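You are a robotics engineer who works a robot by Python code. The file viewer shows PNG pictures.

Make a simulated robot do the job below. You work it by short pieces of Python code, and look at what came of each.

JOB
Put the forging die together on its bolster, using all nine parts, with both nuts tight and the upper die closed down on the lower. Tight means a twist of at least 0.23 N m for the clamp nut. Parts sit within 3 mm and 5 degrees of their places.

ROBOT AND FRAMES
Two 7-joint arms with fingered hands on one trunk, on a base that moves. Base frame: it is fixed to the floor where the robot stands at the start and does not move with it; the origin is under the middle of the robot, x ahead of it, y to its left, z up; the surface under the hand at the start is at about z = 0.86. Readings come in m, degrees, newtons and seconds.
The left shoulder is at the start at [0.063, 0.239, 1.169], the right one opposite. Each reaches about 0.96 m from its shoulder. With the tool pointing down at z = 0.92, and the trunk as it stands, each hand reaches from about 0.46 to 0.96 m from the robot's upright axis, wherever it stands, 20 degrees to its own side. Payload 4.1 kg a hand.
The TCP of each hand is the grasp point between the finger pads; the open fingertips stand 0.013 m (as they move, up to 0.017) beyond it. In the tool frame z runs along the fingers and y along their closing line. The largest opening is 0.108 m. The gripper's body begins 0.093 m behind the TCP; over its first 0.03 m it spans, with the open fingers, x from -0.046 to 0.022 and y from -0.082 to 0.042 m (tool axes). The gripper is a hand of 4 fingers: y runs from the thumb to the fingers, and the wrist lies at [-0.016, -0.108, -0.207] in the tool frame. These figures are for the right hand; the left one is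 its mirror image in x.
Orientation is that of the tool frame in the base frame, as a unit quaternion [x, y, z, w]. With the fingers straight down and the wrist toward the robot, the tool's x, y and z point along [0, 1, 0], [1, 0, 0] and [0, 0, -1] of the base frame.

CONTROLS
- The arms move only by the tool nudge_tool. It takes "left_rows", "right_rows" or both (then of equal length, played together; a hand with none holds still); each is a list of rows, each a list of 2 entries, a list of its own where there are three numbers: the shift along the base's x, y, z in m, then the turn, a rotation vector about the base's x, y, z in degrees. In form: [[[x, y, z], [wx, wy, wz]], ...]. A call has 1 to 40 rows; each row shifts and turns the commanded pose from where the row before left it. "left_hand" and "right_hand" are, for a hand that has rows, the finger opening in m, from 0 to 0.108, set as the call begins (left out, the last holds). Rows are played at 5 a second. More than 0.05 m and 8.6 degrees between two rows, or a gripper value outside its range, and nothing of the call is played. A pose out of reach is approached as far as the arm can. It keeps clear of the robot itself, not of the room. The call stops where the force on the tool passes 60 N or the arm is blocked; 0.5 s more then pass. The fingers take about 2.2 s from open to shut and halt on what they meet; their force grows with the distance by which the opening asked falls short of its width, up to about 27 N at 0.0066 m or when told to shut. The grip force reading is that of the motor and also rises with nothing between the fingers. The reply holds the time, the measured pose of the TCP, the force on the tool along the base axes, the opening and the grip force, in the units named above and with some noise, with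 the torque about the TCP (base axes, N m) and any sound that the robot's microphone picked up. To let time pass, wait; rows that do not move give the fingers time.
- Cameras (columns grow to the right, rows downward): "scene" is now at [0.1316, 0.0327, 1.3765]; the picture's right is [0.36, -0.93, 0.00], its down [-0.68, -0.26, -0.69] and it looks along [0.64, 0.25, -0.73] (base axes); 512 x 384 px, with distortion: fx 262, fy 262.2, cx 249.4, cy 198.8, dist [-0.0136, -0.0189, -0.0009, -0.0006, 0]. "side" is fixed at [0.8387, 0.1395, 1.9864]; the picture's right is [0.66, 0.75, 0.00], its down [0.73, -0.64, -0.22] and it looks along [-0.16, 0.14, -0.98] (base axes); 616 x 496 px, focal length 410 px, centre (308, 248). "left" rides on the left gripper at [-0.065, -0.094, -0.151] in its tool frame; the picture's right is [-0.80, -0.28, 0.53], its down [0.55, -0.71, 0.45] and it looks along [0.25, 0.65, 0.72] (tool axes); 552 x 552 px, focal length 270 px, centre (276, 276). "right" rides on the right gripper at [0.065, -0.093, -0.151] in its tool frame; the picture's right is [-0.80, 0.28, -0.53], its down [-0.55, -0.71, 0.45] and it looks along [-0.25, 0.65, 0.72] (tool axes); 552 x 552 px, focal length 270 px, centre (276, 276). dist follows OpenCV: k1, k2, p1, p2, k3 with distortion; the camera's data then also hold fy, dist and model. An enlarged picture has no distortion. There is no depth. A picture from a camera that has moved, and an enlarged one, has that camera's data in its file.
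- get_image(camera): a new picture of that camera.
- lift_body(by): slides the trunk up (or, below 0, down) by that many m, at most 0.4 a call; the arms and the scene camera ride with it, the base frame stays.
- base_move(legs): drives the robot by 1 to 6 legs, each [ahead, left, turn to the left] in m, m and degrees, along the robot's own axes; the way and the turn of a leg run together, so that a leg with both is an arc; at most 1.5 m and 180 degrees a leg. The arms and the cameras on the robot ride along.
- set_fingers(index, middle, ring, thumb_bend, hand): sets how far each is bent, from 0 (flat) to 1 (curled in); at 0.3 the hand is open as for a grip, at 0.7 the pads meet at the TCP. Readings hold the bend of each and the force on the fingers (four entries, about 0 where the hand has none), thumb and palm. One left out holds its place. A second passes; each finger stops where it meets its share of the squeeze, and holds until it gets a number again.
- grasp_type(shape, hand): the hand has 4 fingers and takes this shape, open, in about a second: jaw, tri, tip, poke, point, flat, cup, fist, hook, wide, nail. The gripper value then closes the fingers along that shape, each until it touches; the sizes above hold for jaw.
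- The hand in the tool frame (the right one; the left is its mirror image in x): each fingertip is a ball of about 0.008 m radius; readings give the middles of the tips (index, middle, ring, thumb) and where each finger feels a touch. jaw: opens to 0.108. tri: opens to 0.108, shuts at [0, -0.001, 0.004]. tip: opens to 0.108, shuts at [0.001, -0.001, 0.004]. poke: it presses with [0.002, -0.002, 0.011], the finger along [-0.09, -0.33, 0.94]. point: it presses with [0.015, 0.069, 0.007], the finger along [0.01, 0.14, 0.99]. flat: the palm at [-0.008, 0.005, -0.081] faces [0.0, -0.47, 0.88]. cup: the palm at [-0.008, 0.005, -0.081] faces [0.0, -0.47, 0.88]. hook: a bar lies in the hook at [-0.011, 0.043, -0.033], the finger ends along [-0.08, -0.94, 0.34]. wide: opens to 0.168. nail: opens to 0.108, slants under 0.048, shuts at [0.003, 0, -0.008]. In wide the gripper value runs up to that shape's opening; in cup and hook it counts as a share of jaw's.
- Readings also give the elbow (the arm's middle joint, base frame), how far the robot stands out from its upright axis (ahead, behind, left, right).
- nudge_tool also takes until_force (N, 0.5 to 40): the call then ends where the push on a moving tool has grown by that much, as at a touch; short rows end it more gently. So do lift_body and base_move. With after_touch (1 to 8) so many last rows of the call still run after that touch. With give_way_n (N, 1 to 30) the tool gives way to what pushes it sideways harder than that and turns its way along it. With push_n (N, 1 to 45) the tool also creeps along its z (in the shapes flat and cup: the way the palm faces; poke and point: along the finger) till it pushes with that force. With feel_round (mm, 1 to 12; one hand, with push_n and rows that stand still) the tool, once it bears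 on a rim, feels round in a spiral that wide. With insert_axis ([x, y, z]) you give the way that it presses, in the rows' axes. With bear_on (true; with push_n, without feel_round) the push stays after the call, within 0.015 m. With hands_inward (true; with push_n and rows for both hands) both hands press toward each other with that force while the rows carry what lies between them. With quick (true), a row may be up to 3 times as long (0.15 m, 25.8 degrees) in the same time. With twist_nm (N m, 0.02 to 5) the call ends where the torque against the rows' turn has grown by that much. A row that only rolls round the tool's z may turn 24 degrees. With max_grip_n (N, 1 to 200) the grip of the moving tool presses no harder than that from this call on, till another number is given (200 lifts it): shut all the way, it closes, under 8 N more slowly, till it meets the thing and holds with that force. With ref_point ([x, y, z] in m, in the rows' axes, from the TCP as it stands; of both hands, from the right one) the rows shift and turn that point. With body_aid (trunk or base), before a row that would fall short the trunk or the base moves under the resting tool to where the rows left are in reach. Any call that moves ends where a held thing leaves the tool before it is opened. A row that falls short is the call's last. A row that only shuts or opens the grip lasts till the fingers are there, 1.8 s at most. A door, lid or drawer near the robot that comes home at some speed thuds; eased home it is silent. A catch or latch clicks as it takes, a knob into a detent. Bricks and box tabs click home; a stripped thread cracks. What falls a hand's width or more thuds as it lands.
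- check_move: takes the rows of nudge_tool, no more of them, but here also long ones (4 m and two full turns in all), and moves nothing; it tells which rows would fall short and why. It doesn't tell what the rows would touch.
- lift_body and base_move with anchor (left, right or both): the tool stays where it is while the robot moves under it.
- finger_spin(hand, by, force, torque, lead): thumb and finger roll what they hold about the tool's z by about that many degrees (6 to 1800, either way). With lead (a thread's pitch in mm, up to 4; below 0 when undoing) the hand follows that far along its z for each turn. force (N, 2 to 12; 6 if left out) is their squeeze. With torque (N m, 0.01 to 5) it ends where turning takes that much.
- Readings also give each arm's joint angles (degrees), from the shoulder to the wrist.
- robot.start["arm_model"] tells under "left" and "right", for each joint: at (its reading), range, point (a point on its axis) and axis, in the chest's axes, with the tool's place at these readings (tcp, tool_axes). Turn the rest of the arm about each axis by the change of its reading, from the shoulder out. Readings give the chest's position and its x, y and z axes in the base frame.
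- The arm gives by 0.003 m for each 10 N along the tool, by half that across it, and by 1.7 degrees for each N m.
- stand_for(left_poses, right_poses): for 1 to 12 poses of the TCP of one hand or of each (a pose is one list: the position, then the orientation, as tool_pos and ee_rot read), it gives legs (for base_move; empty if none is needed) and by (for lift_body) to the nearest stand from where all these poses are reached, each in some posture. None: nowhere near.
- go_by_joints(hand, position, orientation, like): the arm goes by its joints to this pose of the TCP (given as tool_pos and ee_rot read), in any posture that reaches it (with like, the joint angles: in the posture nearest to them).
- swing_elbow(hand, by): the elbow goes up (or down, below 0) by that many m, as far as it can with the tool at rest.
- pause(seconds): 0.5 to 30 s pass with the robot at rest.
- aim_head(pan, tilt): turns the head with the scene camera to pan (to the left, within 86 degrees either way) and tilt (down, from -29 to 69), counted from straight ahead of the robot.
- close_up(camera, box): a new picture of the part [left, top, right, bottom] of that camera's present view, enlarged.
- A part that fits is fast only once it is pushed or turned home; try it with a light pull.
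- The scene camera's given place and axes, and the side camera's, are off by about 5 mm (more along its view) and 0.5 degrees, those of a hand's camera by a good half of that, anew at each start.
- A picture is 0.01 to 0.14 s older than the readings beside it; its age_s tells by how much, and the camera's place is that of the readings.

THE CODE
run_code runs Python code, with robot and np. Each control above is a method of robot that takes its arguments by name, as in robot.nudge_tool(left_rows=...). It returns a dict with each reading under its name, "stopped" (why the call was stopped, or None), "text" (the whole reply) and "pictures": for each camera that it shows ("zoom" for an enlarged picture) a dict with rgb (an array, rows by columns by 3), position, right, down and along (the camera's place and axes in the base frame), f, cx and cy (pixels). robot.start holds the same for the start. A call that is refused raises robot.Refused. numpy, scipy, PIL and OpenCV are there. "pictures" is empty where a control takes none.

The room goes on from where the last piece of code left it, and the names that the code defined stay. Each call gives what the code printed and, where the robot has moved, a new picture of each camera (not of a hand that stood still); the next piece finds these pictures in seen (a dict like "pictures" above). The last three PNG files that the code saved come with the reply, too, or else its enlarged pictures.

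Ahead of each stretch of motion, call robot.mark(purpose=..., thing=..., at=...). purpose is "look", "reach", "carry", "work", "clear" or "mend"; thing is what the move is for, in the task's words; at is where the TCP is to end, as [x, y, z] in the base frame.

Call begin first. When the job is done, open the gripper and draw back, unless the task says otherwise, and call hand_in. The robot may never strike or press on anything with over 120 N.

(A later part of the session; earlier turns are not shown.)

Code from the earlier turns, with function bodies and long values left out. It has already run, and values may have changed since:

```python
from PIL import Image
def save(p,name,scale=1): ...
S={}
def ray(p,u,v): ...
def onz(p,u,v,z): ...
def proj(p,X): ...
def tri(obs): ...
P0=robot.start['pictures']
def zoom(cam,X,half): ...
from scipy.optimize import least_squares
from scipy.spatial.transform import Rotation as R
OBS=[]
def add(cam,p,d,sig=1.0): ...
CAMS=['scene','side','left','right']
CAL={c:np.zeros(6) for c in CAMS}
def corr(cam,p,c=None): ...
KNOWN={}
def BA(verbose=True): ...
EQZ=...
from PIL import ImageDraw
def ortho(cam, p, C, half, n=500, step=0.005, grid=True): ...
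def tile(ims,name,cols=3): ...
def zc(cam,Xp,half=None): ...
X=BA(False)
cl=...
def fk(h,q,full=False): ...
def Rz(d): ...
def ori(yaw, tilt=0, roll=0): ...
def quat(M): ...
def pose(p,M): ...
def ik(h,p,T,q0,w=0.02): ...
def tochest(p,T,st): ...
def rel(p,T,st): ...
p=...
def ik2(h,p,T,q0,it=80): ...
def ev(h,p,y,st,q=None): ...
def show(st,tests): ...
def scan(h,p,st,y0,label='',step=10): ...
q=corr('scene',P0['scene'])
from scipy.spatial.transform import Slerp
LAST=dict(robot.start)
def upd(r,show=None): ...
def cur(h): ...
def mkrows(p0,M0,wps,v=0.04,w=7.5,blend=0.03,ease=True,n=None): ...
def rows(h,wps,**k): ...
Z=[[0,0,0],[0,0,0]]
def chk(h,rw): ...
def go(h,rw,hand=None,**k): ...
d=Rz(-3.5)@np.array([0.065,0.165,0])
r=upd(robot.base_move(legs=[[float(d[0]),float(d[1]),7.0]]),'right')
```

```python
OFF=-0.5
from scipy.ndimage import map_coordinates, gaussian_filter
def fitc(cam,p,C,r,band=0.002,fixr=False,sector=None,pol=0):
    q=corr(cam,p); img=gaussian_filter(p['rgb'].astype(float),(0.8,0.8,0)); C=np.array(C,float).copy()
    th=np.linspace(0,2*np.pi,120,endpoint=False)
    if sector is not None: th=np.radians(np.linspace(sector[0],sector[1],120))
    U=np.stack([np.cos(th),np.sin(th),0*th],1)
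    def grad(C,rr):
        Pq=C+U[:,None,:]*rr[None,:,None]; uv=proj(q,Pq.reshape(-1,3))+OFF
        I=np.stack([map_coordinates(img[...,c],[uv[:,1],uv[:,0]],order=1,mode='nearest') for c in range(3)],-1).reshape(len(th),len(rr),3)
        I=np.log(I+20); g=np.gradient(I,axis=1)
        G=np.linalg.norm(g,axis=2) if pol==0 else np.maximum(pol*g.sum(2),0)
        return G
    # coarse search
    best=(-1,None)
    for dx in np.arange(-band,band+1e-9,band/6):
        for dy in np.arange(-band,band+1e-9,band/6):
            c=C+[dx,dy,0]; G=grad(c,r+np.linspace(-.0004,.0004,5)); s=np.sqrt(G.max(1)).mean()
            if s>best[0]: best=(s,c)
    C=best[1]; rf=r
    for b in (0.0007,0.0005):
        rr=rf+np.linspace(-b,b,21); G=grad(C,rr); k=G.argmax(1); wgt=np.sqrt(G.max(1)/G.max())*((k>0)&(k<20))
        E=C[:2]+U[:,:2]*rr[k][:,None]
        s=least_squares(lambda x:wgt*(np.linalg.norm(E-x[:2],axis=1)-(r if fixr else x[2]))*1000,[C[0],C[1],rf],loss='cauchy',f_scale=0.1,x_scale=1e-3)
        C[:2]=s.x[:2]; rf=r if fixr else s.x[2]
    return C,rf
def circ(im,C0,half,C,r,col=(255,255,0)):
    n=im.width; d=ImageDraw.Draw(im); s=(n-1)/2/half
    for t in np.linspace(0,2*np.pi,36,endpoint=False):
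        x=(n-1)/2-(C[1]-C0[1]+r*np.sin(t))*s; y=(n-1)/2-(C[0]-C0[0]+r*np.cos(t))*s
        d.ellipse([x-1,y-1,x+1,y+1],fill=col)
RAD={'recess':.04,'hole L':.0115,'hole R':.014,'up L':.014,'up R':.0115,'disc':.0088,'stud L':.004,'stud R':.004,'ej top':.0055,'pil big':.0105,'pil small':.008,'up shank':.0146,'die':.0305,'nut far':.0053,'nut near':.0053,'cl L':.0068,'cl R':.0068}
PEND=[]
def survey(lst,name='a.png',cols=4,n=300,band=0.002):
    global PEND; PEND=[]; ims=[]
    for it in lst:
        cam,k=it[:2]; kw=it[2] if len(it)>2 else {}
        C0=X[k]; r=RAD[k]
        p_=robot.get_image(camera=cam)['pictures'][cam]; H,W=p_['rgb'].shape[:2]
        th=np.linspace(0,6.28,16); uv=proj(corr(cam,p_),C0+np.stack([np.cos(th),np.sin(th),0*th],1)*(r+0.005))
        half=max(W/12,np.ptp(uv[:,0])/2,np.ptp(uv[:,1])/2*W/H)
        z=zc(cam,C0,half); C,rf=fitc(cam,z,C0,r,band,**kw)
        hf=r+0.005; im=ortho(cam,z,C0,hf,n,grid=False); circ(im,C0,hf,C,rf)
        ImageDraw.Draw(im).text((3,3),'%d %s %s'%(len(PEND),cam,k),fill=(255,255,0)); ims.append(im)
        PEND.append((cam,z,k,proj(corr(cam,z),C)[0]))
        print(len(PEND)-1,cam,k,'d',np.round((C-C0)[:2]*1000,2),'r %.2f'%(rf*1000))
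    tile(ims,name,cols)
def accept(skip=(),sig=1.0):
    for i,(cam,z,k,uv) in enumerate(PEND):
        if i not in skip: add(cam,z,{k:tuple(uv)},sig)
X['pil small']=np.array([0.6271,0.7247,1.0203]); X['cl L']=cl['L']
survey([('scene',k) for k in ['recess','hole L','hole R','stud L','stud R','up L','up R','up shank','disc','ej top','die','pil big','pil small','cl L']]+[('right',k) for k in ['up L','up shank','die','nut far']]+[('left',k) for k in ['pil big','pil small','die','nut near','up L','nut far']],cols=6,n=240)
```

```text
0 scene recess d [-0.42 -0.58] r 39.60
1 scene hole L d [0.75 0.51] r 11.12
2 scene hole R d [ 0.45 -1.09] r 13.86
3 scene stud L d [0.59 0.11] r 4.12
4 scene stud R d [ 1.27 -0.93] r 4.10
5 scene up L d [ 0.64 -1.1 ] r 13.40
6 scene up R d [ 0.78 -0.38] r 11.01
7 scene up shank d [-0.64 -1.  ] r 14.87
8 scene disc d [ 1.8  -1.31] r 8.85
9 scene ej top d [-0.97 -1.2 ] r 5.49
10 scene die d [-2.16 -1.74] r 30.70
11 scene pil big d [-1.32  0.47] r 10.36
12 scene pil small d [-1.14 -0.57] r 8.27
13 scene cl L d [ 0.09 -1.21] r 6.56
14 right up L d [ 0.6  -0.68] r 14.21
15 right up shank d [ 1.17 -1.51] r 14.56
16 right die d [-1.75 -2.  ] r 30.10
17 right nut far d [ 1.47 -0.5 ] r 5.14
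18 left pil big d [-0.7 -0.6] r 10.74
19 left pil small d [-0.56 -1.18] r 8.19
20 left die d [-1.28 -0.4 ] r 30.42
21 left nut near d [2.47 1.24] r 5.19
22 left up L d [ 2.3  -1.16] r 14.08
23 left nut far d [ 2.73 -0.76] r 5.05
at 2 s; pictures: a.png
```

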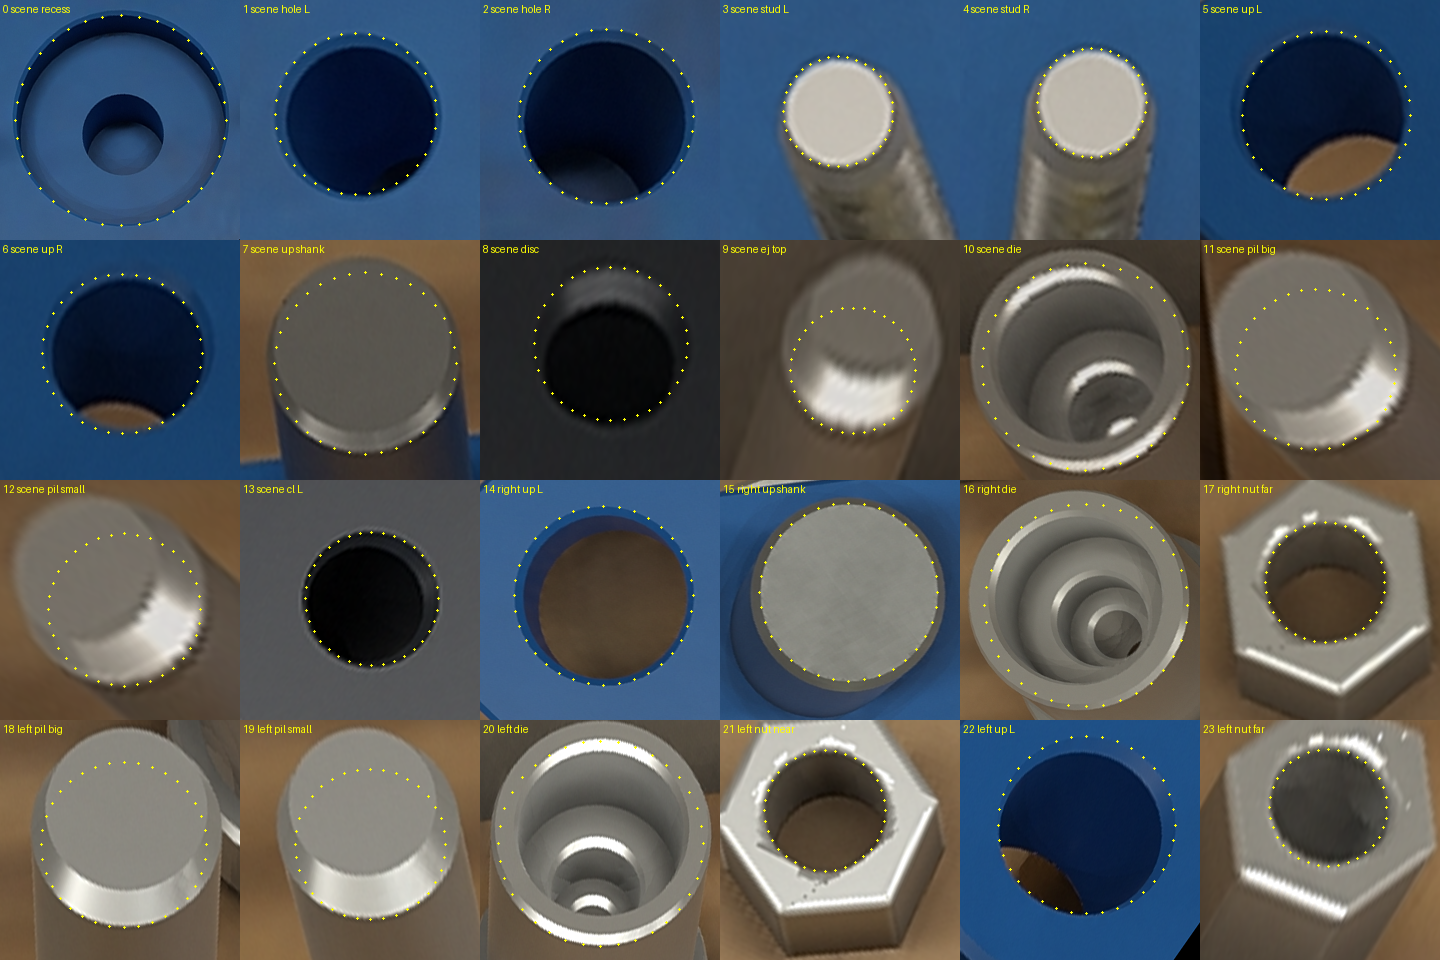

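```python
def manual(d,cols,n,sig=1.0):
    for i,(x,y) in d.items():
        cam,z,k,_=PEND[i]; hf=RAD[k]+0.005; s=(n-1)/2/hf
        x-= (i%cols)*n; y-=(i//cols)*n
        C=X[k]+np.array([((n-1)/2-y)/s,((n-1)/2-x)/s,0])
        add(cam,z,{k:tuple(proj(corr(cam,z),C)[0])},sig)
manual({0:(120.5,118),1:(356,114),2:(606,116),3:(839,111),4:(1092,103),5:(1320.5,110.5),6:(131,348.5),7:(362.5,345),8:(611,343),9:(871,314),10:(1079,355),11:(1297,332),12:(86,567),13:(371,599),14:(604,596),15:(848,593),16:(1078.5,599),17:(1325,583),18:(126.5,809),19:(363,802.5),20:(600.5,831),21:(826,811),22:(1087,825),23:(1329,807)},6,240)
add('side',S['s_pil'],{'pil small':(396,94)},1.0); add('scene',S['sc_cl'],{'cl L':(98.5,135.5)},1.5)
EQZ+= [['cl L','cl R'],['pil big','pil small']]
X=BA()
E=X['ej top']
rw=rows('right',[(E+[-0.01,0.01,0.075],ori(-12)),(E+[0,0,0.035],ori(-12))]); chk('right',rw)
rw2=rows('right',[(E+[-0.01,0.01,0.075],ori(-12)),(E+[0,0,-0.015],ori(-12))]); chk('right',rw2)
```

```text
scene [-0.0647  5.4406  3.6648] [-0.442  -0.3949  0.3776]
side [-5.6241  0.2996  3.8543] [0.216  0.119  0.1374]
left [-1.3581  0.0292 -2.0175] [ 0.0407 -0.0129  0.0987]
right [-0.2439 -2.3385  2.1124] [0.2397 0.1943 0.3908]
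blk a [0.5963 0.7559 0.8998] [2.  1.9 2.5]
blk b [0.6134 0.618  0.9   ] [2.  1.7 2.4]
blk b0 [0.6118 0.6191 0.8679] [2.1 1.8 2.5]
blk c [0.6702 0.6257 0.901 ] [2.1 1.8 2.5]
bolt bl [0.4852 0.4172 0.8824] [1.9 1.4 2.2]
bolt br [0.5243 0.094  0.8824] [2.  1.4 2.2]
bolt fl [0.3493 0.4011 0.8824] [1.8 1.3 2.1]
bolt fr [0.3885 0.078  0.8824] [2.  1.4 2.2]
cl L [ 0.4198 -0.0283  0.8938] [2.  1.4 2.3]
cl R [ 0.4362 -0.1585  0.8938] [2.1 1.5 2.3]
die [0.8547 0.6086 0.9067] [2.2 1.7 2.1]
disc [0.8863 0.1015 0.8896] [2.4 1.7 2.2]
ej top [ 0.9264 -0.0504  0.9281] [2.5 1.8 2.2]
hole L [0.4226 0.3658 0.9094] [1.8 1.3 2.1]
hole R [0.4512 0.129  0.9094] [1.9 1.3 2.1]
nut far [0.8599 0.3499 0.8743] [2.3 1.6 2.1]
nut near [0.5355 0.6965 0.8743] [1.9 1.5 2.1]
pil big [0.6372 0.6558 1.0237] [1.9 1.5 1.9]
pil small [0.629  0.7249 1.0237] [1.9 1.5 1.9]
recess [0.4367 0.2473 0.9094] [1.9 1.3 2.1]
stud L [0.4296 0.3126 0.9575] [1.8 1.3 2. ]
stud R [0.4451 0.1821 0.9576] [1.9 1.3 2. ]
up L [0.6689 0.3955 0.9173] [2.  1.4 2. ]
up R [0.6973 0.159  0.9172] [2.1 1.5 2. ]
up shank [0.6832 0.2768 0.9538] [2.  1.4 2. ]
rms 0.4726753670810875 []
14 rows: every row is in reach
right fingertips at the last pose, as now bent (base frame): [[0.987, -0.056, 0.96], [0.984, -0.075, 0.96], [0.98, -0.092, 0.964], [0.864, -0.047, 0.962]]
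15 rows: every row is in reach
right fingertips at the last pose, as now bent (base frame): [[0.987, -0.056, 0.911], [0.984, -0.075, 0.911], [0.98, -0.093, 0.915], [0.864, -0.047, 0.913]]
at 2 s; pictures: scene, side
```

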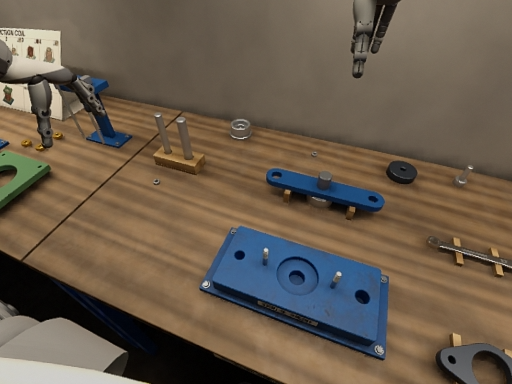

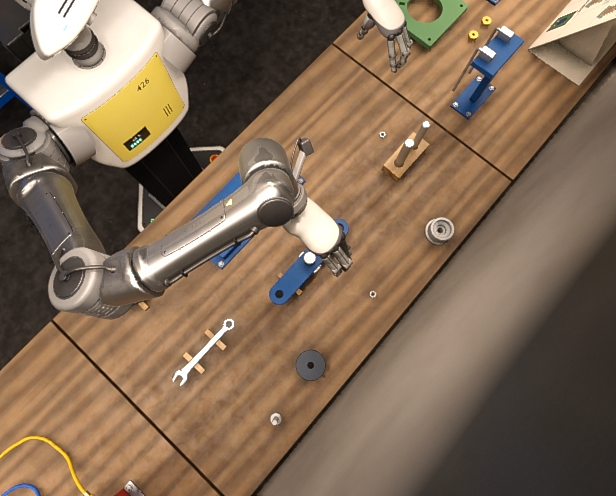

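```python
r=go('right',rw,hand=0.04)
print(r['right_fingertips'])
survey([('right','ej top')],cols=1,n=300)
z=zc('right',X['ej top'],110); save(z,'b.png',1.5)
```

```text
t 5.9 stop None right pos [0.9242, -0.0518, 0.965] yaw -12.0 z [-0.    -0.003 -1.   ] F [-0.3, -0.1, 0.0] M [0.0, 0.0, 0.02] open 0.0397 grip 0.1 q [78.1, 53.0, -67.5, 57.8, -115.6, 63.8, -135.2]
[[0.0098, 0.0274, 0.0042], [-0.0101, 0.0287, 0.0044], [-0.0271, 0.0281, 0.0], [-0.0016, -0.0279, 0.002]]
0 right ej top d [ 2.67 -2.  ] r 5.57
at 6 s; pictures: scene, right, side, a.png, b.png
```

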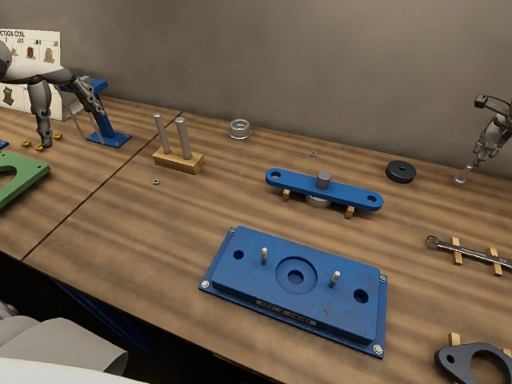

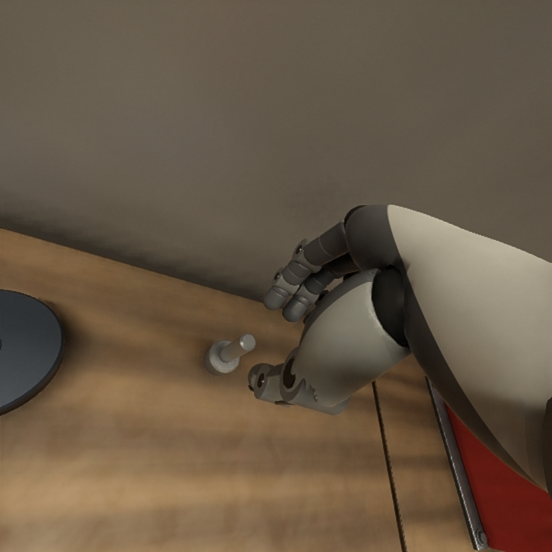

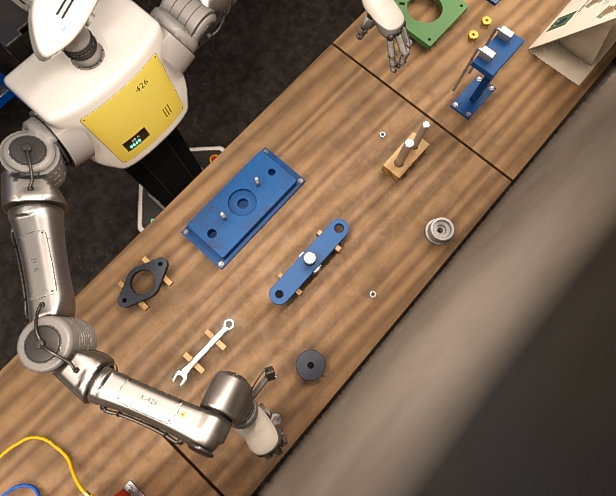

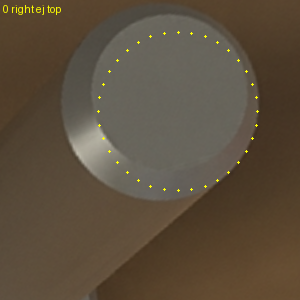

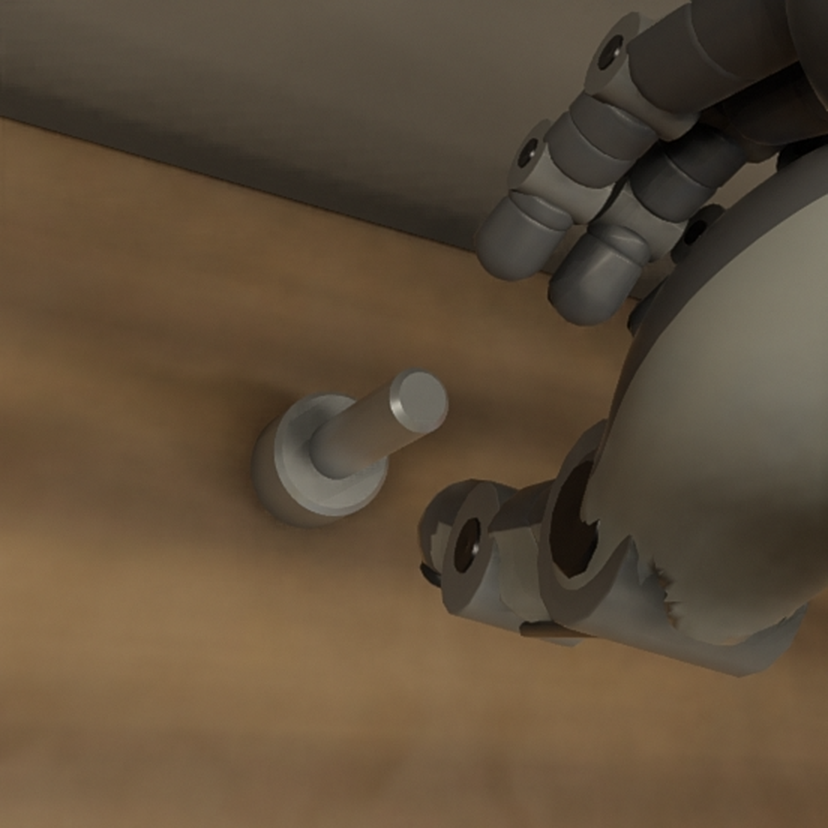

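```python
manual({0:(169.5,91.5)},1,300,1.0)
X=BA(False); print(X['ej top'],X['disc'],X['recess']); print(CAL)
survey([('side',k) for k in ['recess','hole L','hole R','stud L','stud R','cl L','cl R','disc','die','pil big','pil small','up L']],cols=6,n=240)
r=robot.get_image(camera='right'); print(r['text']); print({k:v for k,v in r['pictures']['right'].items() if k!='rgb'})
r=robot.get_image(camera='right'); print({k:v for k,v in r['pictures']['right'].items() if k!='rgb'})
```

```text
[ 0.9299 -0.0522  0.9293] [0.8894 0.1002 0.8905] [0.4387 0.2461 0.9095]
{'scene': array([ 0.0011,  0.0054,  0.0035, -0.0056, -0.0059,  0.0056]), 'side': array([-0.0056,  0.0003,  0.0006,  0.0016,  0.0028,  0.0017]), 'left': array([-0.0012, -0.0014, -0.0018,  0.0021, -0.0013,  0.0008]), 'right': array([-0.0005, -0.0006,  0.002 ,  0.0105,  0.0088,  0.0083])}
0 side recess d [ 1.33 -0.32] r 39.55
1 side hole L d [-0.33 -0.12] r 11.13
2 side hole R d [ 0.11 -0.17] r 13.82
3 side stud L d [-1.02 -0.18] r 4.20
4 side stud R d [-0.55 -0.01] r 4.20
5 side cl L d [ 0.87 -0.74] r 6.45
6 side cl R d [ 0.28 -0.37] r 6.50
7 side disc d [ 0.22 -0.19] r 8.79
8 side die d [-0.04  0.22] r 31.70
9 side pil big d [0.42 0.2 ] r 10.74
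10 side pil small d [0.19 0.1 ] r 8.25
11 side up L d [0.19 0.05] r 14.01
taken
{'position': array([0.8454, 0.0318, 1.1157]), 'right': array([ 0.1101, -0.8368,  0.5363]), 'down': array([-0.8038, -0.3924, -0.4472]), 'along': array([ 0.5847, -0.3818, -0.7158]), 'f': 269.6, 'cx': 276.0, 'cy': 276.0, 'age_s': 0.108}
{'position': array([0.8454, 0.0318, 1.1157]), 'right': array([ 0.1101, -0.8368,  0.5363]), 'down': array([-0.8038, -0.3924, -0.4472]), 'along': array([ 0.5847, -0.3818, -0.7158]), 'f': 269.6, 'cx': 276.0, 'cy': 276.0, 'age_s': 0.108}
at 6 s; pictures: a.png
```

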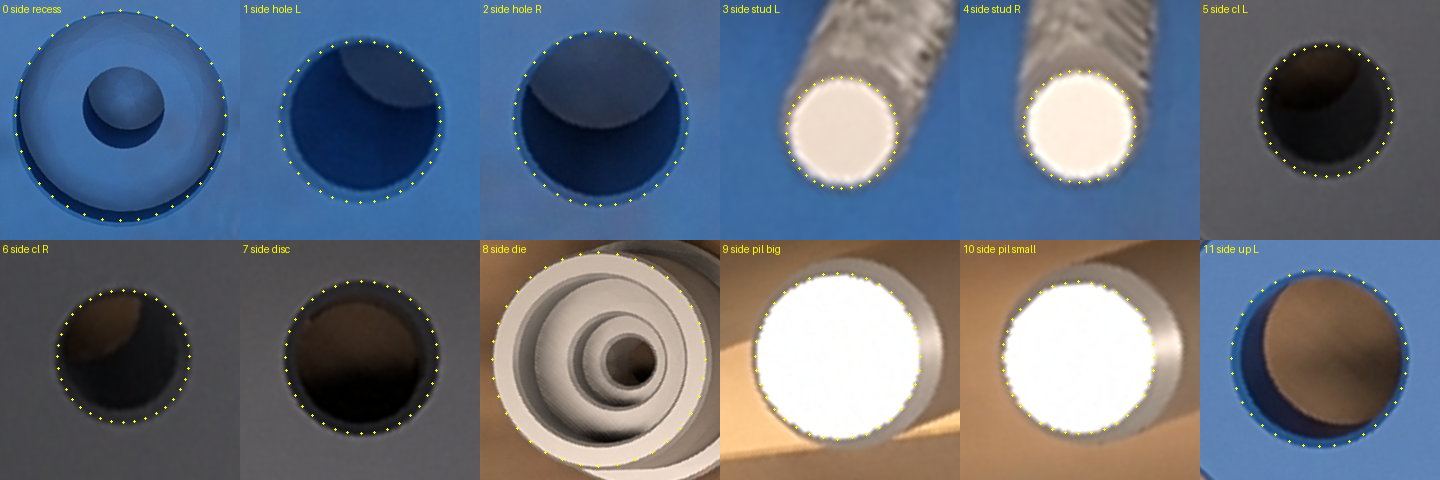

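```python
manual({0:(120.5,119),1:(362,121),2:(601,119),3:(842,133),4:(1081,127),5:(1326,109),6:(124,355),7:(362,357),8:(600,359),9:(838,356),10:(1079,357),11:(1320,358)},6,240)
def tips_w(h):
    p_,M=cur(h); return p_+np.array(LAST[h+'_fingertips'])@M.T
def overlay(cam,z,ptsw,rad,name=None,cal=True,scale=1.5,im=None,col=(255,255,0)):
    q=corr(cam,z) if cal else z
    if im is None: im=Image.fromarray(z['rgb']).resize((int(z['rgb'].shape[1]*scale),int(z['rgb'].shape[0]*scale)),Image.LANCZOS)
    d=ImageDraw.Draw(im)
    for P_ in ptsw:
        v=P_-q['position']; v/=np.linalg.norm(v); a=np.cross(v,[0,0,1.]); a/=np.linalg.norm(a); b=np.cross(v,a)
        for t in np.linspace(0,6.283,40):
            u=proj(q,P_+rad*(a*np.cos(t)+b*np.sin(t)))[0]*scale-0.5; d.ellipse([u[0]-1,u[1]-1,u[0]+1,u[1]+1],fill=col)
    if name: im.save(name)
    return im
z=zc('right',cur('right')[0],75)
im=overlay('right',z,tips_w('right'),0.008,cal=True); overlay('right',z,tips_w('right'),0.008,'a.png',cal=False,im=im,col=(255,0,0))
p_,M=cur('right'); print(M.T@(z['position']-p_), M.T@z['along'], M.T@z['right'])
for s,pp in [(robot.start,P0['right'])]:
    M=R.from_quat(s['right_ee_rot']).as_matrix(); print(M.T@(pp['position']-s['right_tool_pos']),M.T@pp['along'],M.T@pp['right'])
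```

```text
[ 0.0649 -0.0944 -0.1509] [-0.2497  0.6512  0.7167] [-0.797   0.2821 -0.534 ]
[ 0.0652 -0.0948 -0.1513] [-0.2483  0.6488  0.7193] [-0.798   0.284  -0.5315]
at 6 s; pictures: a.png
```

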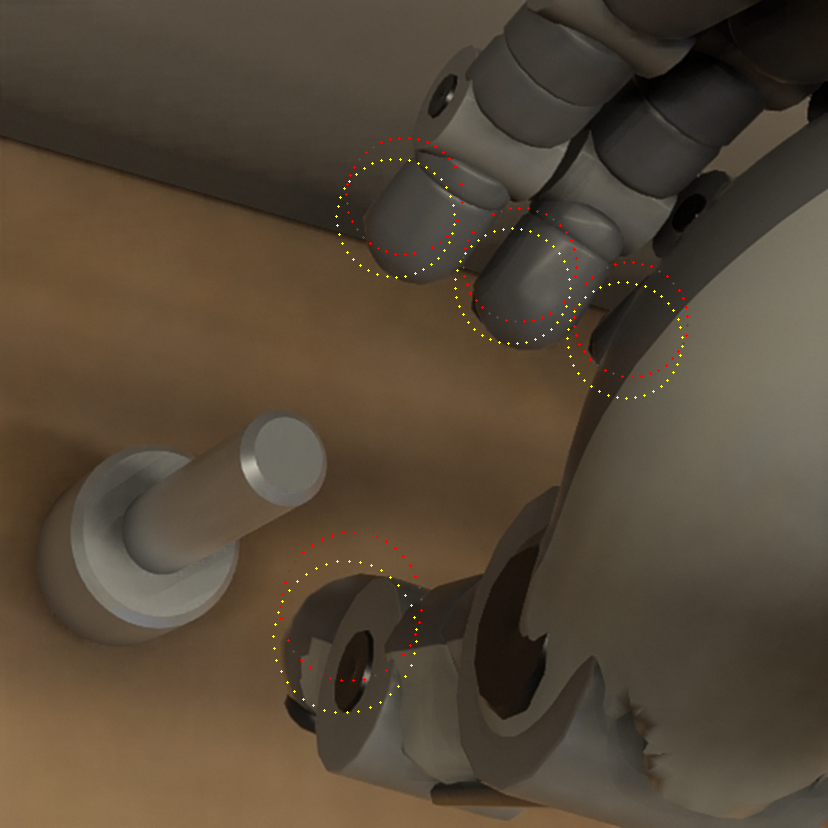

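```python
tw=tips_w('right')
for i,(nm,uv) in enumerate([('ri',(420,227)),('rm',(527,295)),(None,None),('rt',(352,643))]):
    if nm:
        KNOWN[nm]=(tw[i],0.0015); add('right',z,{nm:(uv[0]/1.5,uv[1]/1.5)},2.0)
import inspect
def BA(verbose=True):
    names=sorted({o[2] for o in OBS}); idx={n:i for i,n in enumerate(names)}
    X0=[]
    for n in names:
        ob=[(corr(o[0],o[1]),o[3],o[4]) for o in OBS if o[2]==n]
        X0.append(X[n] if n in X else KNOWN[n][0] if n in KNOWN and not np.isnan(KNOWN[n][0]).any() else (tri(ob)[0] if len(ob)>1 else onz(*ob[0],0.9)))
    # each still pose of a robot camera has a small error of its own
    keys=sorted({(o[0],tuple(np.round(o[1]['position'],4))) for o in OBS if o[0]!='side'}); kx={k:i for i,k in enumerate(keys)}
    ci=np.array([CAMS.index(o[0]) for o in OBS]); pi=np.array([idx[o[2]] for o in OBS])
    ki=np.array([kx.get((o[0],tuple(np.round(o[1]['position'],4))),len(keys)) for o in OBS])
    Ms=[]
    for o in OBS:
        M=np.stack([o[1]['right'],o[1]['down'],o[1]['along']],1); U,_,Vt=np.linalg.svd(M); Ms.append(U@Vt)
    Ms=np.array(Ms); Pc=np.array([o[1]['position'] for o in OBS]); ff=np.array([o[1]['f'] for o in OBS])
    xy=np.array([[(o[3]-o[1]['cx'])/o[1]['f'],(o[4]-o[1]['cy'])/o[1]['f']] for o in OBS]); sg=np.array([o[5] for o in OBS])/ff
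    sg=np.hypot(sg,0.0002/np.linalg.norm(np.array(X0)[pi]-Pc,axis=1))
    nP=len(names)*3
    x0=np.concatenate([np.concatenate([CAL[c] for c in CAMS]),np.ravel(X0),np.zeros(6*len(keys))])
    pri=np.concatenate([np.r_[np.array([.004,.004,.007])*k,[np.radians(.5)*k]*3] for k in (1,1,.65,.65)])
    def f(x):
        C=x[:24].reshape(4,6); Xp=x[24:24+nP].reshape(-1,3); Ek=np.vstack([x[24+nP:].reshape(-1,6),np.zeros(6)])
        c=C[ci]+Ek[ki]
        v=np.einsum('nji,nj->ni',Ms,Xp[pi]-Pc)-c[:,:3]
        v=R.from_rotvec(c[:,3:]).inv().apply(v)
        r=[((v[:,:2]/v[:,2:]-xy)/sg[:,None]).ravel(),x[:24]/pri,(Ek[:-1]/np.r_[[.0004]*3,[np.radians(.05)]*3]).ravel()]
        for n,(Y,s) in KNOWN.items():
            if n in idx: r.append(np.nan_to_num((Xp[idx[n]]-Y)/s))
        for g in EQZ:
            r.append([(Xp[idx[a]][2]-Xp[idx[g[0]]][2])/0.0002 for a in g[1:]])
        r.append((Xp[idx['recess']]-(Xp[idx['hole L']]+Xp[idx['hole R']])/2)/0.0002)
        r.append((Xp[idx['recess']]-(Xp[idx['stud L']]+Xp[idx['stud R']])/2)[:2]/0.0002)
        return np.concatenate(r)
    s=least_squares(f,x0,x_scale=1e-3,loss='soft_l1',f_scale=2)
    for i,c in enumerate(CAMS): CAL[c]=s.x[6*i:6*i+6]
    Xn=dict(X); Xn.update(zip(names,s.x[24:24+nP].reshape(-1,3)))
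    cov=np.linalg.inv(s.jac.T@s.jac); sd=np.sqrt(np.diag(cov))[24:24+nP].reshape(-1,3)
    rr=s.fun[:2*len(OBS)].reshape(-1,2)
    if verbose:
        for c in CAMS: print(c,np.round(CAL[c][:3]*1000,1),np.round(np.degrees(CAL[c][3:]),2))
        for n,e in zip(names,sd):
            if verbose is True or n in verbose: print(n,Xn[n],np.round(e*1000,1))
        print('rms %.2f'%np.sqrt((rr**2).mean()),[(o[0],o[2],np.round(a,1)) for o,a in zip(OBS,rr) if np.abs(a).max()>2.5])
    return Xn
X=BA()
```

```text
scene [0.7 4.2 4.2] [-0.4  -0.37  0.21]
side [-4.5  0.2  1.8] [0.12 0.15 0.01]
left [-1.8 -1.1 -1.8] [-0.   -0.07 -0.06]
right [-1.9 -1.5  2.2] [0.62 0.49 0.34]
blk a [0.5978 0.7565 0.8998] [2.  1.9 3. ]
blk b [0.6152 0.6184 0.9002] [1.9 1.6 2.9]
blk b0 [0.6138 0.6195 0.868 ] [1.9 1.6 3. ]
blk c [0.6721 0.6263 0.9012] [1.9 1.6 3. ]
bolt bl [0.4874 0.417  0.8825] [1.6 1.3 2.6]
bolt br [0.5274 0.0935 0.8825] [1.3 1.3 2.6]
bolt fl [0.3512 0.4005 0.8825] [1.5 1.3 2.6]
bolt fr [0.3913 0.0773 0.8825] [1.4 1.4 2.6]
cl L [ 0.4234 -0.0295  0.8934] [1.2 1.4 2.6]
cl R [ 0.4396 -0.1597  0.8934] [1.2 1.6 2.6]
die [0.8572 0.6096 0.9064] [2.  1.3 2.7]
disc [0.8897 0.1018 0.8906] [1.6 1.4 2.6]
ej top [ 0.9301 -0.0502  0.9297] [1.6 1.6 2.6]
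hole L [0.4247 0.3653 0.9096] [1.4 1.2 2.5]
hole R [0.454  0.1285 0.9096] [1.3 1.2 2.5]
nut far [0.8629 0.3504 0.8743] [1.8 1.3 2.7]
nut near [0.5367 0.6967 0.8743] [1.8 1.4 2.7]
pil big [0.6389 0.6566 1.0235] [1.8 1.3 2.4]
pil small [0.6304 0.7257 1.0236] [1.9 1.4 2.4]
recess [0.4393 0.2469 0.9096] [1.3 1.2 2.5]
ri [ 0.953  -0.0492  0.9614] [1.1 1.1 1.3]
rm [ 0.95   -0.0679  0.9607] [1.1 1.1 1.3]
rt [ 0.8966 -0.0468  0.9626] [1.  1.1 1.4]
stud L [0.4315 0.3121 0.9583] [1.4 1.2 2.5]
stud R [0.4473 0.1817 0.9583] [1.3 1.2 2.5]
up L [0.6712 0.3956 0.9177] [1.6 1.1 2.5]
up R [0.7003 0.1589 0.9176] [1.4 1.2 2.5]
up shank [0.6854 0.2772 0.9546] [1.5 1.2 2.5]
rms 0.37 []
at 6 s; pictures: none, as the robot has not moved
```

```python
E=X['ej top'].copy(); M=ori(-12)
T=E-M[:,1]*0.0015+[0,0,-0.014]
robot.mark(purpose='reach',thing='ejector pin',at=T.tolist())
r=go('right',rows('right',[(T+[0,0,0.025],M),(T,M)],v=0.02))
r=go('right',[Z],hand=0.0,max_grip_n=12)
print(r['text'])
z=zc('right',cur('right')[0],75); overlay('right',z,list(tips_w('right')),0.008,'a.png')
```

```text
t 7.4 stop None right pos [0.9293, -0.0506, 0.9153] yaw -12.0 z [ 0.006 -0.001 -1.   ] F [-0.4, 0.6, -0.1] M [0.01, 0.02, -0.04] open 0.0397 grip 0.0 q [74.9, 50.7, -68.4, 55.6, -117.4, 59.4, -134.0]
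t 9.5 stop None right pos [0.9294, -0.0506, 0.9153] yaw -12.1 z [ 0.006 -0.001 -1.   ] F [-0.2, 0.1, -0.1] M [0.01, -0.02, -0.02] open 0.0001 grip 12.2 q [74.9, 50.7, -68.4, 55.6, -117.4, 59.4, -134.0]
t: 9.5
left_tool_pos: [0.4248, 0.7303, 1.0956]
left_ee_rot: [0.662, 0.749, -0.001, 0.0]
left_wrist_force: [0.7, 0.4, 0.1]
left_mean force: [0.13, 0.09, 0.05]
left_moment: [-0.03, -0.01, 0.02]
left_opening: 0.1074
left_grasp_force: 0.1
left_shape: jaw
left_bend: [0.3, 0.3, 0.3, 0.3]
left_finger forces: [0.0, 0.1, 0.1, 0.0, 0.1, 0.0]
left_fingertips: [[-0.0086, 0.0611, 0.0044], [0.0098, 0.0614, 0.005], [0.0284, 0.0621, 0.0006], [0.007, -0.0611, 0.002]]
left_joint angles: [-18.7, 79.9, 47.2, 132.9, 83.6, -85.8, 31.3]
left_elbow: [0.0207, 0.7843, 1.1271]
right_tool_pos: [0.9294, -0.0506, 0.9153]
right_ee_rot: [0.778, 0.629, 0.002, 0.002]
right_wrist_force: [-0.2, 0.1, -0.1]
right_mean force: [-0.18, 0.15, -0.07]
right_moment: [0.01, -0.02, -0.02]
right_opening: 0.0001
right_grasp_force: 12.2
right_shape: jaw
right_bend: [0.71, 0.71, 0.71, 0.7]
right_finger forces: [0.0, 0.0, 0.0, 0.0, 0.1, 0.0]
right_fingertips: [[0.0075, 0.0052, 0.0045], [-0.0095, 0.0033, 0.0037], [-0.027, 0.0043, -0.0003], [0.0013, -0.0058, 0.0037]]
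right_joint angles: [74.9, 50.7, -68.4, 55.6, -117.4, 59.4, -134.0]
right_elbow: [0.5328, -0.2178, 1.1651]
right joints allow a turn about the tool's z of: [60.0, -20.0]
trunk travel left (down, up): [-0.675, 0.265]
robot x, y, heading: [0.0679, 0.1695, 7.0]
stands out: [0.876, 0.289, 0.693, 0.5]
chest position: [0.0683, 0.1677, 1.1672]
chest axes: [[0.9925, 0.1222, -0.0035], [-0.1222, 0.9925, -0.0009], [0.0034, 0.0013, 1.0]]
head pan, tilt: [21.2, 46.3]
at 9 s; pictures: scene, right, side, a.png
```

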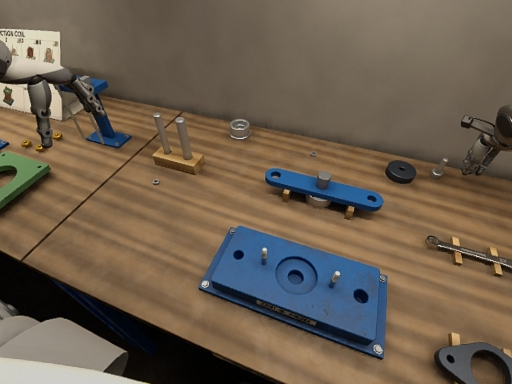

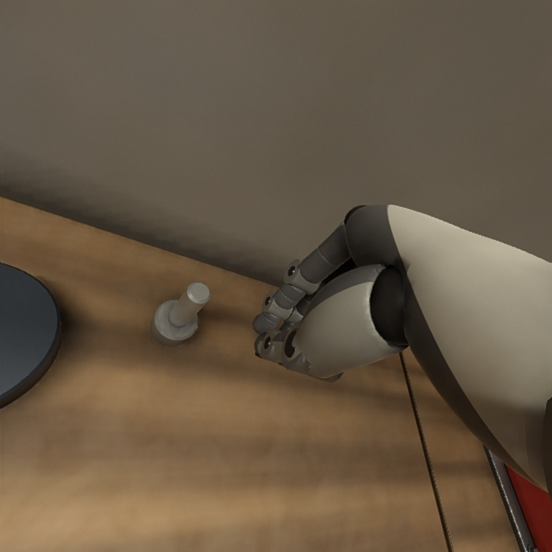

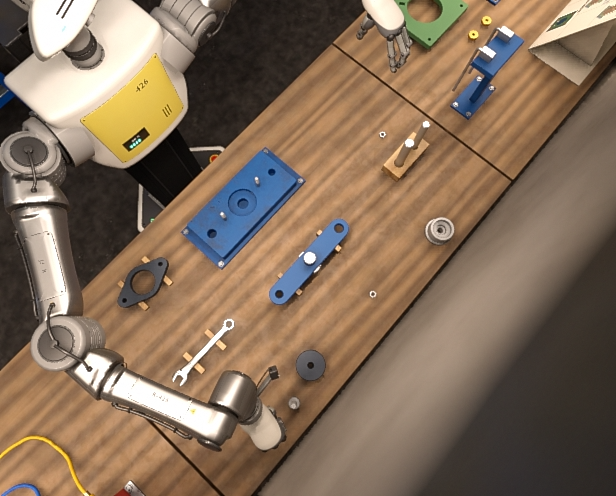

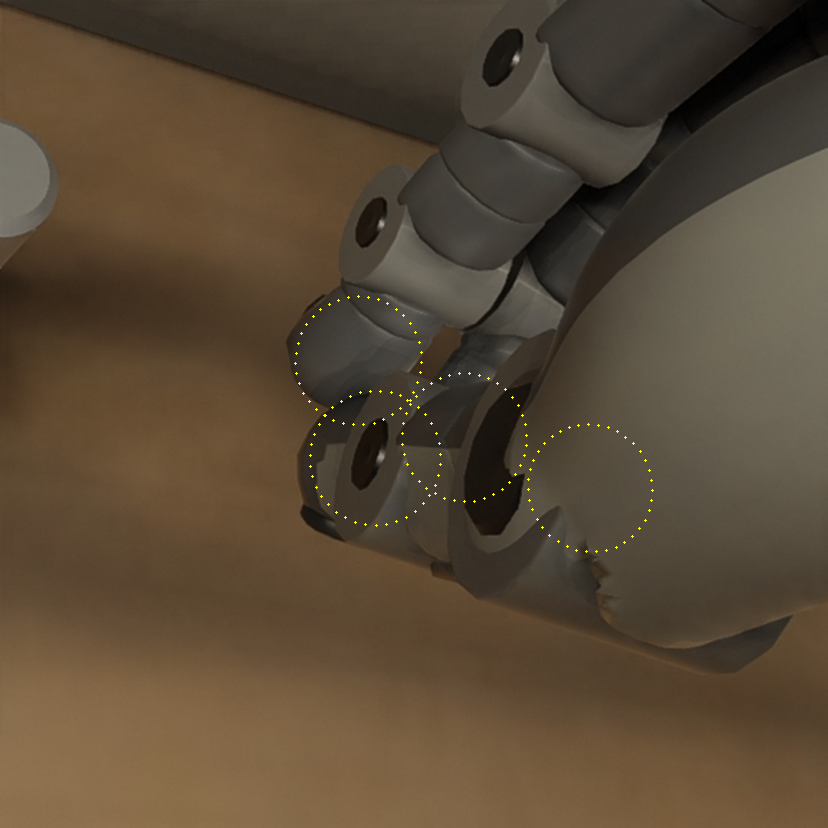

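```python
pr=robot.get_image(camera='right')['pictures']['right']; ps=robot.get_image(camera='side')['pictures']['side']; pc=robot.get_image(camera='scene')['pictures']['scene']
G,_=tri([(corr('right',pr),199,292.5),(corr('side',ps),294,404.5),(corr('scene',pc),445.5,160)]); print(G,_)
X['ej2']=G; RAD['ej2']=.0055
survey([('right','ej2'),('side','ej2'),('scene','ej2')],cols=3,n=300)
z=zc('right',G-[0,0,0.03],55); save(z,'b.png',1.5); S['r_ej2']=z
z=zc('scene',G+[0,-0.03,0],45); save(z,'c.png',1.5)
```

```text
[0.9304 0.0106 0.9285] [1.3, 1.2, 0.7]
0 right ej2 d [ 2.14 -1.32] r 5.43
1 side ej2 d [ 1.78 -2.19] r 5.62
2 scene ej2 d [-0.8   0.09] r 5.20
at 9 s; pictures: a.png, b.png, c.png
```

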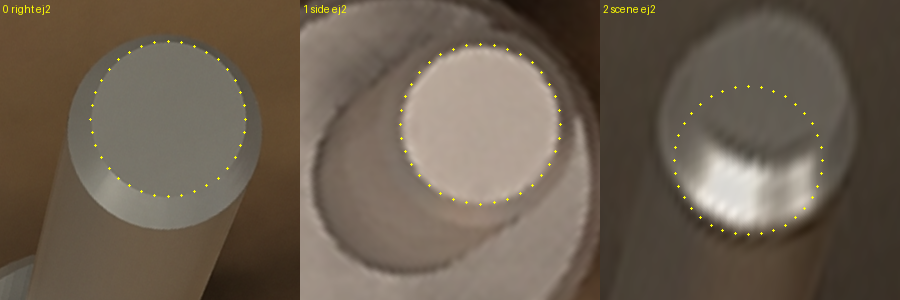

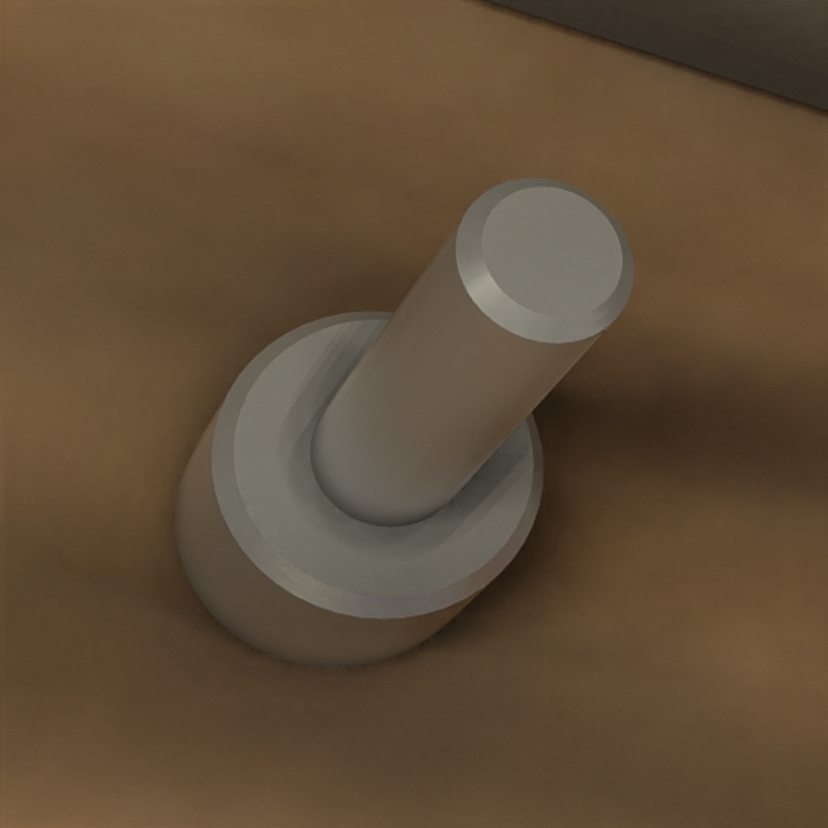

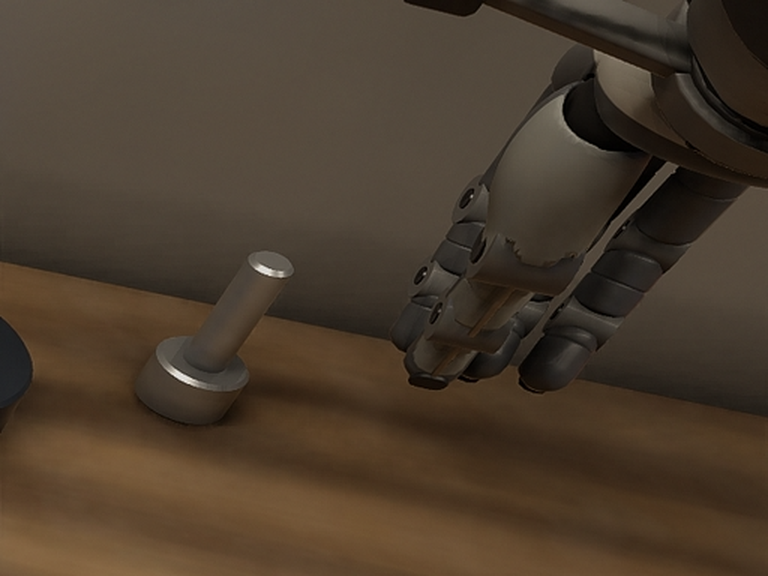

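```python
manual({0:(168,118.5),1:(480,124),2:(766,85)},3,300)
EQZ.append(['ej top','ej2'])
X=BA(['ej top','ej2','recess','disc'])
E=X['ej2'].copy(); M=ori(-12)
T=E-M[:,0]*0.001+M[:,1]*0.001+[0,0,-0.011]
robot.mark(purpose='mend',thing='ejector pin',at=T.tolist())
r=upd(robot.grasp_type(shape='tip',hand='right'),'right'); print(r['right_fingertips'])
r=go('right',rows('right',[(T,M)],v=0.012),hand=0.036); print(r['right_fingertips'])
p_,Mc=cur('right'); print('pin in tool',Mc.T@(E-p_))
z=zc('right',p_,60); overlay('right',z,list(tips_w('right')[[0,3]]),0.008,'a.png')
z=zc('scene',p_,43); save(z,'c.png',1.5)
```

```text
scene [0.6 4.3 4. ] [-0.39 -0.36  0.22]
side [-4.2  0.2  1.9] [ 0.13  0.14 -0.  ]
left [-1.9 -0.9 -2. ] [-0.   -0.08 -0.06]
right [-1.5 -1.6  2.2] [0.62 0.43 0.35]
disc [0.8896 0.102  0.8908] [1.6 1.3 2.6]
ej top [ 0.93   -0.05    0.9298] [1.5 1.5 2.5]
ej2 [0.9321 0.0092 0.9298] [1.6 1.4 2.5]
recess [0.4392 0.247  0.9097] [1.3 1.2 2.5]
rms 0.38 []
t 10.4 stop None right pos [0.9293, -0.0506, 0.9153] yaw -12.1 z [ 0.006 -0.001 -1.   ] F [-0.2, 0.4, 0.6] M [0.0, -0.01, -0.05] open 0.1041 grip 0.1 q [74.9, 50.7, -68.4, 55.6, -117.4, 59.4, -134.0]
[[0.0012, 0.0569, 0.0049], [-0.0095, -0.0055, -0.0472], [-0.0265, -0.0096, -0.0556], [-0.0066, -0.058, 0.0028]]
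t 12.3 stop None right pos [0.9331, 0.0094, 0.9189] yaw -11.9 z [-0.001  0.004 -1.   ] F [-0.3, -0.2, 0.0] M [0.02, 0.02, -0.03] open 0.0356 grip 0.1 q [76.1, 44.3, -66.2, 52.9, -121.1, 62.4, -131.2]
[[0.0015, 0.0205, 0.0027], [-0.0088, -0.0036, -0.0515], [-0.0269, -0.0082, -0.0611], [-0.0004, -0.0237, 0.0019]]
pin in tool [-0.0004 -0.001  -0.0109]
at 12 s; pictures: scene, right, side, a.png, c.png
```

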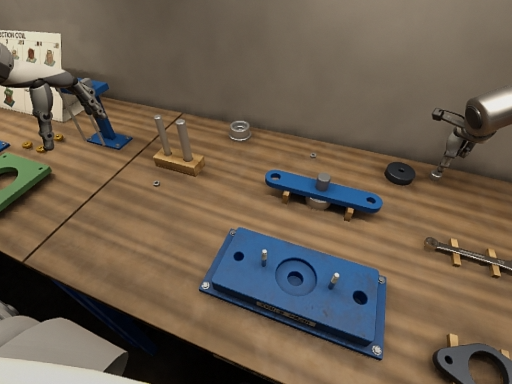

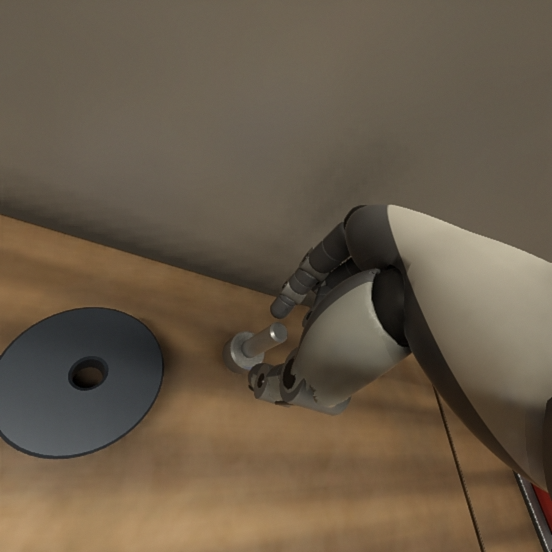

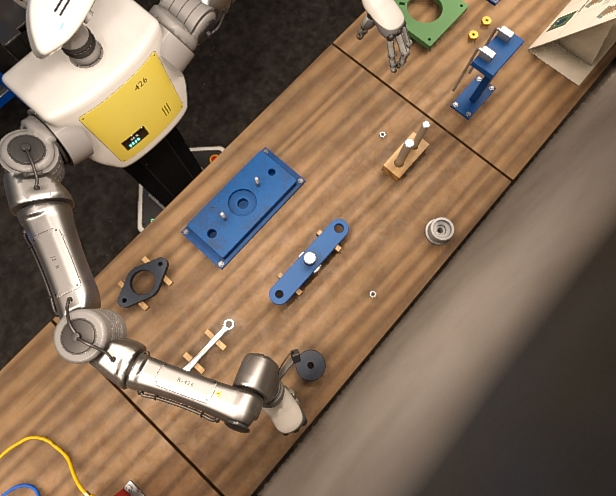

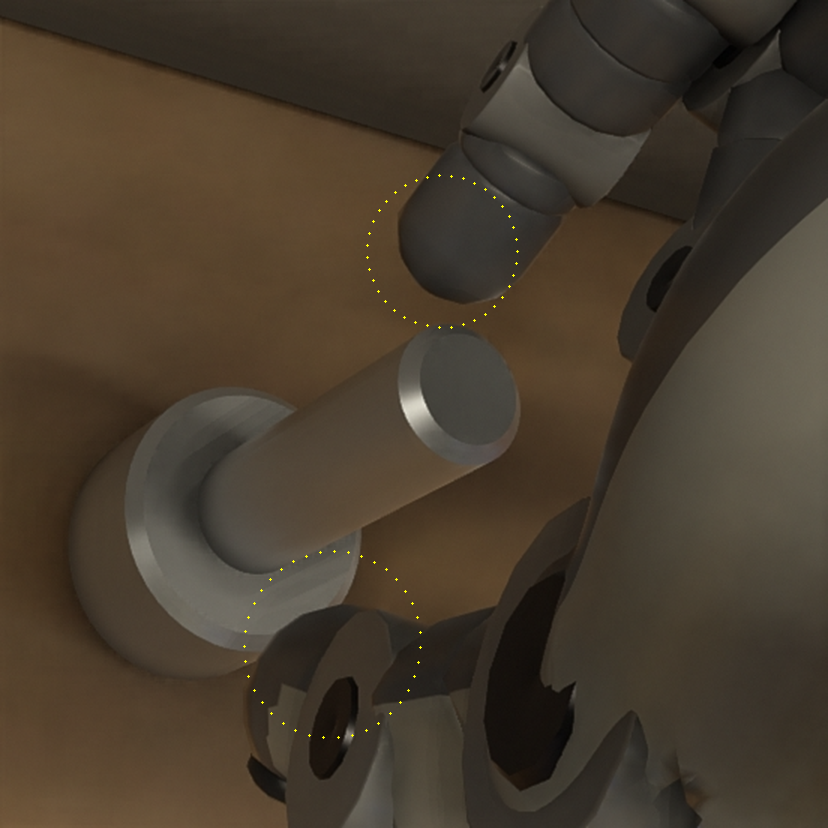

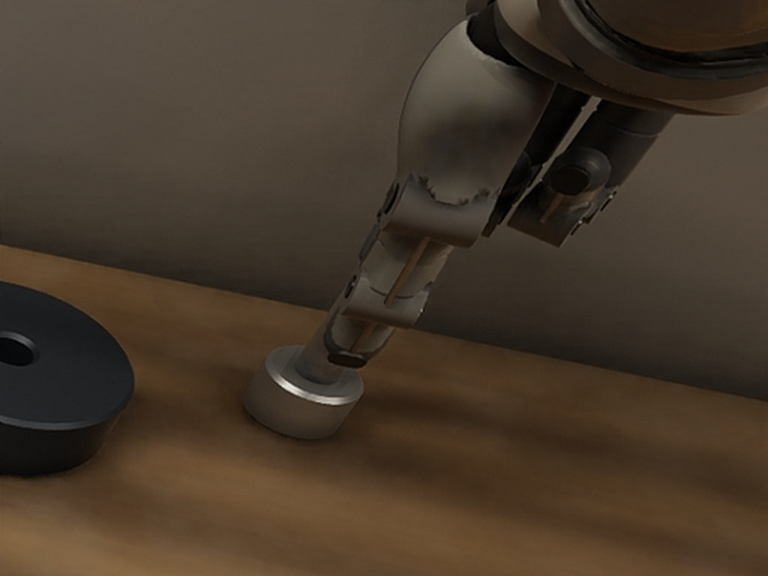

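```python
r=go('right',[Z],hand=0.009,max_grip_n=7)
print({k:v for k,v in r.items() if k.startswith('right')})
p_,Mc=cur('right')
z=zc('right',p_,60); overlay('right',z,list(tips_w('right')[[0,3]]),0.008,'a.png')
z=zc('scene',p_,43); save(z,'c.png',1.5)
```

```text
t 13.8 stop None right pos [0.9332, 0.0085, 0.918] yaw -11.8 z [-0.001  0.004 -1.   ] F [-0.2, 0.1, 0.4] M [0.01, 0.0, 0.0] open 0.0132 grip 7.2 q [76.0, 44.4, -66.3, 53.2, -121.2, 62.5, -131.0]
{'right_tool_pos': [0.9332, 0.0085, 0.918], 'right_ee_rot': [0.776, 0.631, 0.001, -0.002], 'right_wrist_force': [-0.2, 0.1, 0.4], 'right_mean force': [0.14, 0.08, -0.1], 'right_moment': [0.01, 0.0, 0.0], 'right_opening': 0.0132, 'right_grasp_force': 7.2, 'right_shape': 'tip', 'right_bend': [0.67, 0.96, 0.98, 0.65], 'right_finger forces': [4.5, 0.0, 0.0, 0.0, 4.4, 0.1], 'right_fingertips': [[0.0003, 0.0113, 0.0034], [-0.0087, -0.0045, -0.0559], [-0.028, -0.0076, -0.065], [0.0007, -0.0145, 0.0019]], 'right_touch': [[0.0003, 0.0057, 0.0035], None, None, [-0.0014, -0.0083, 0.0016]], 'right_joint angles': [76.0, 44.4, -66.3, 53.2, -121.2, 62.5, -131.0], 'right_elbow': [0.5468, -0.1772, 1.1635], "right joints allow a turn about the tool's z of": [50.0, -20.0]}
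at 14 s; pictures: scene, right, side, a.png, c.png
```

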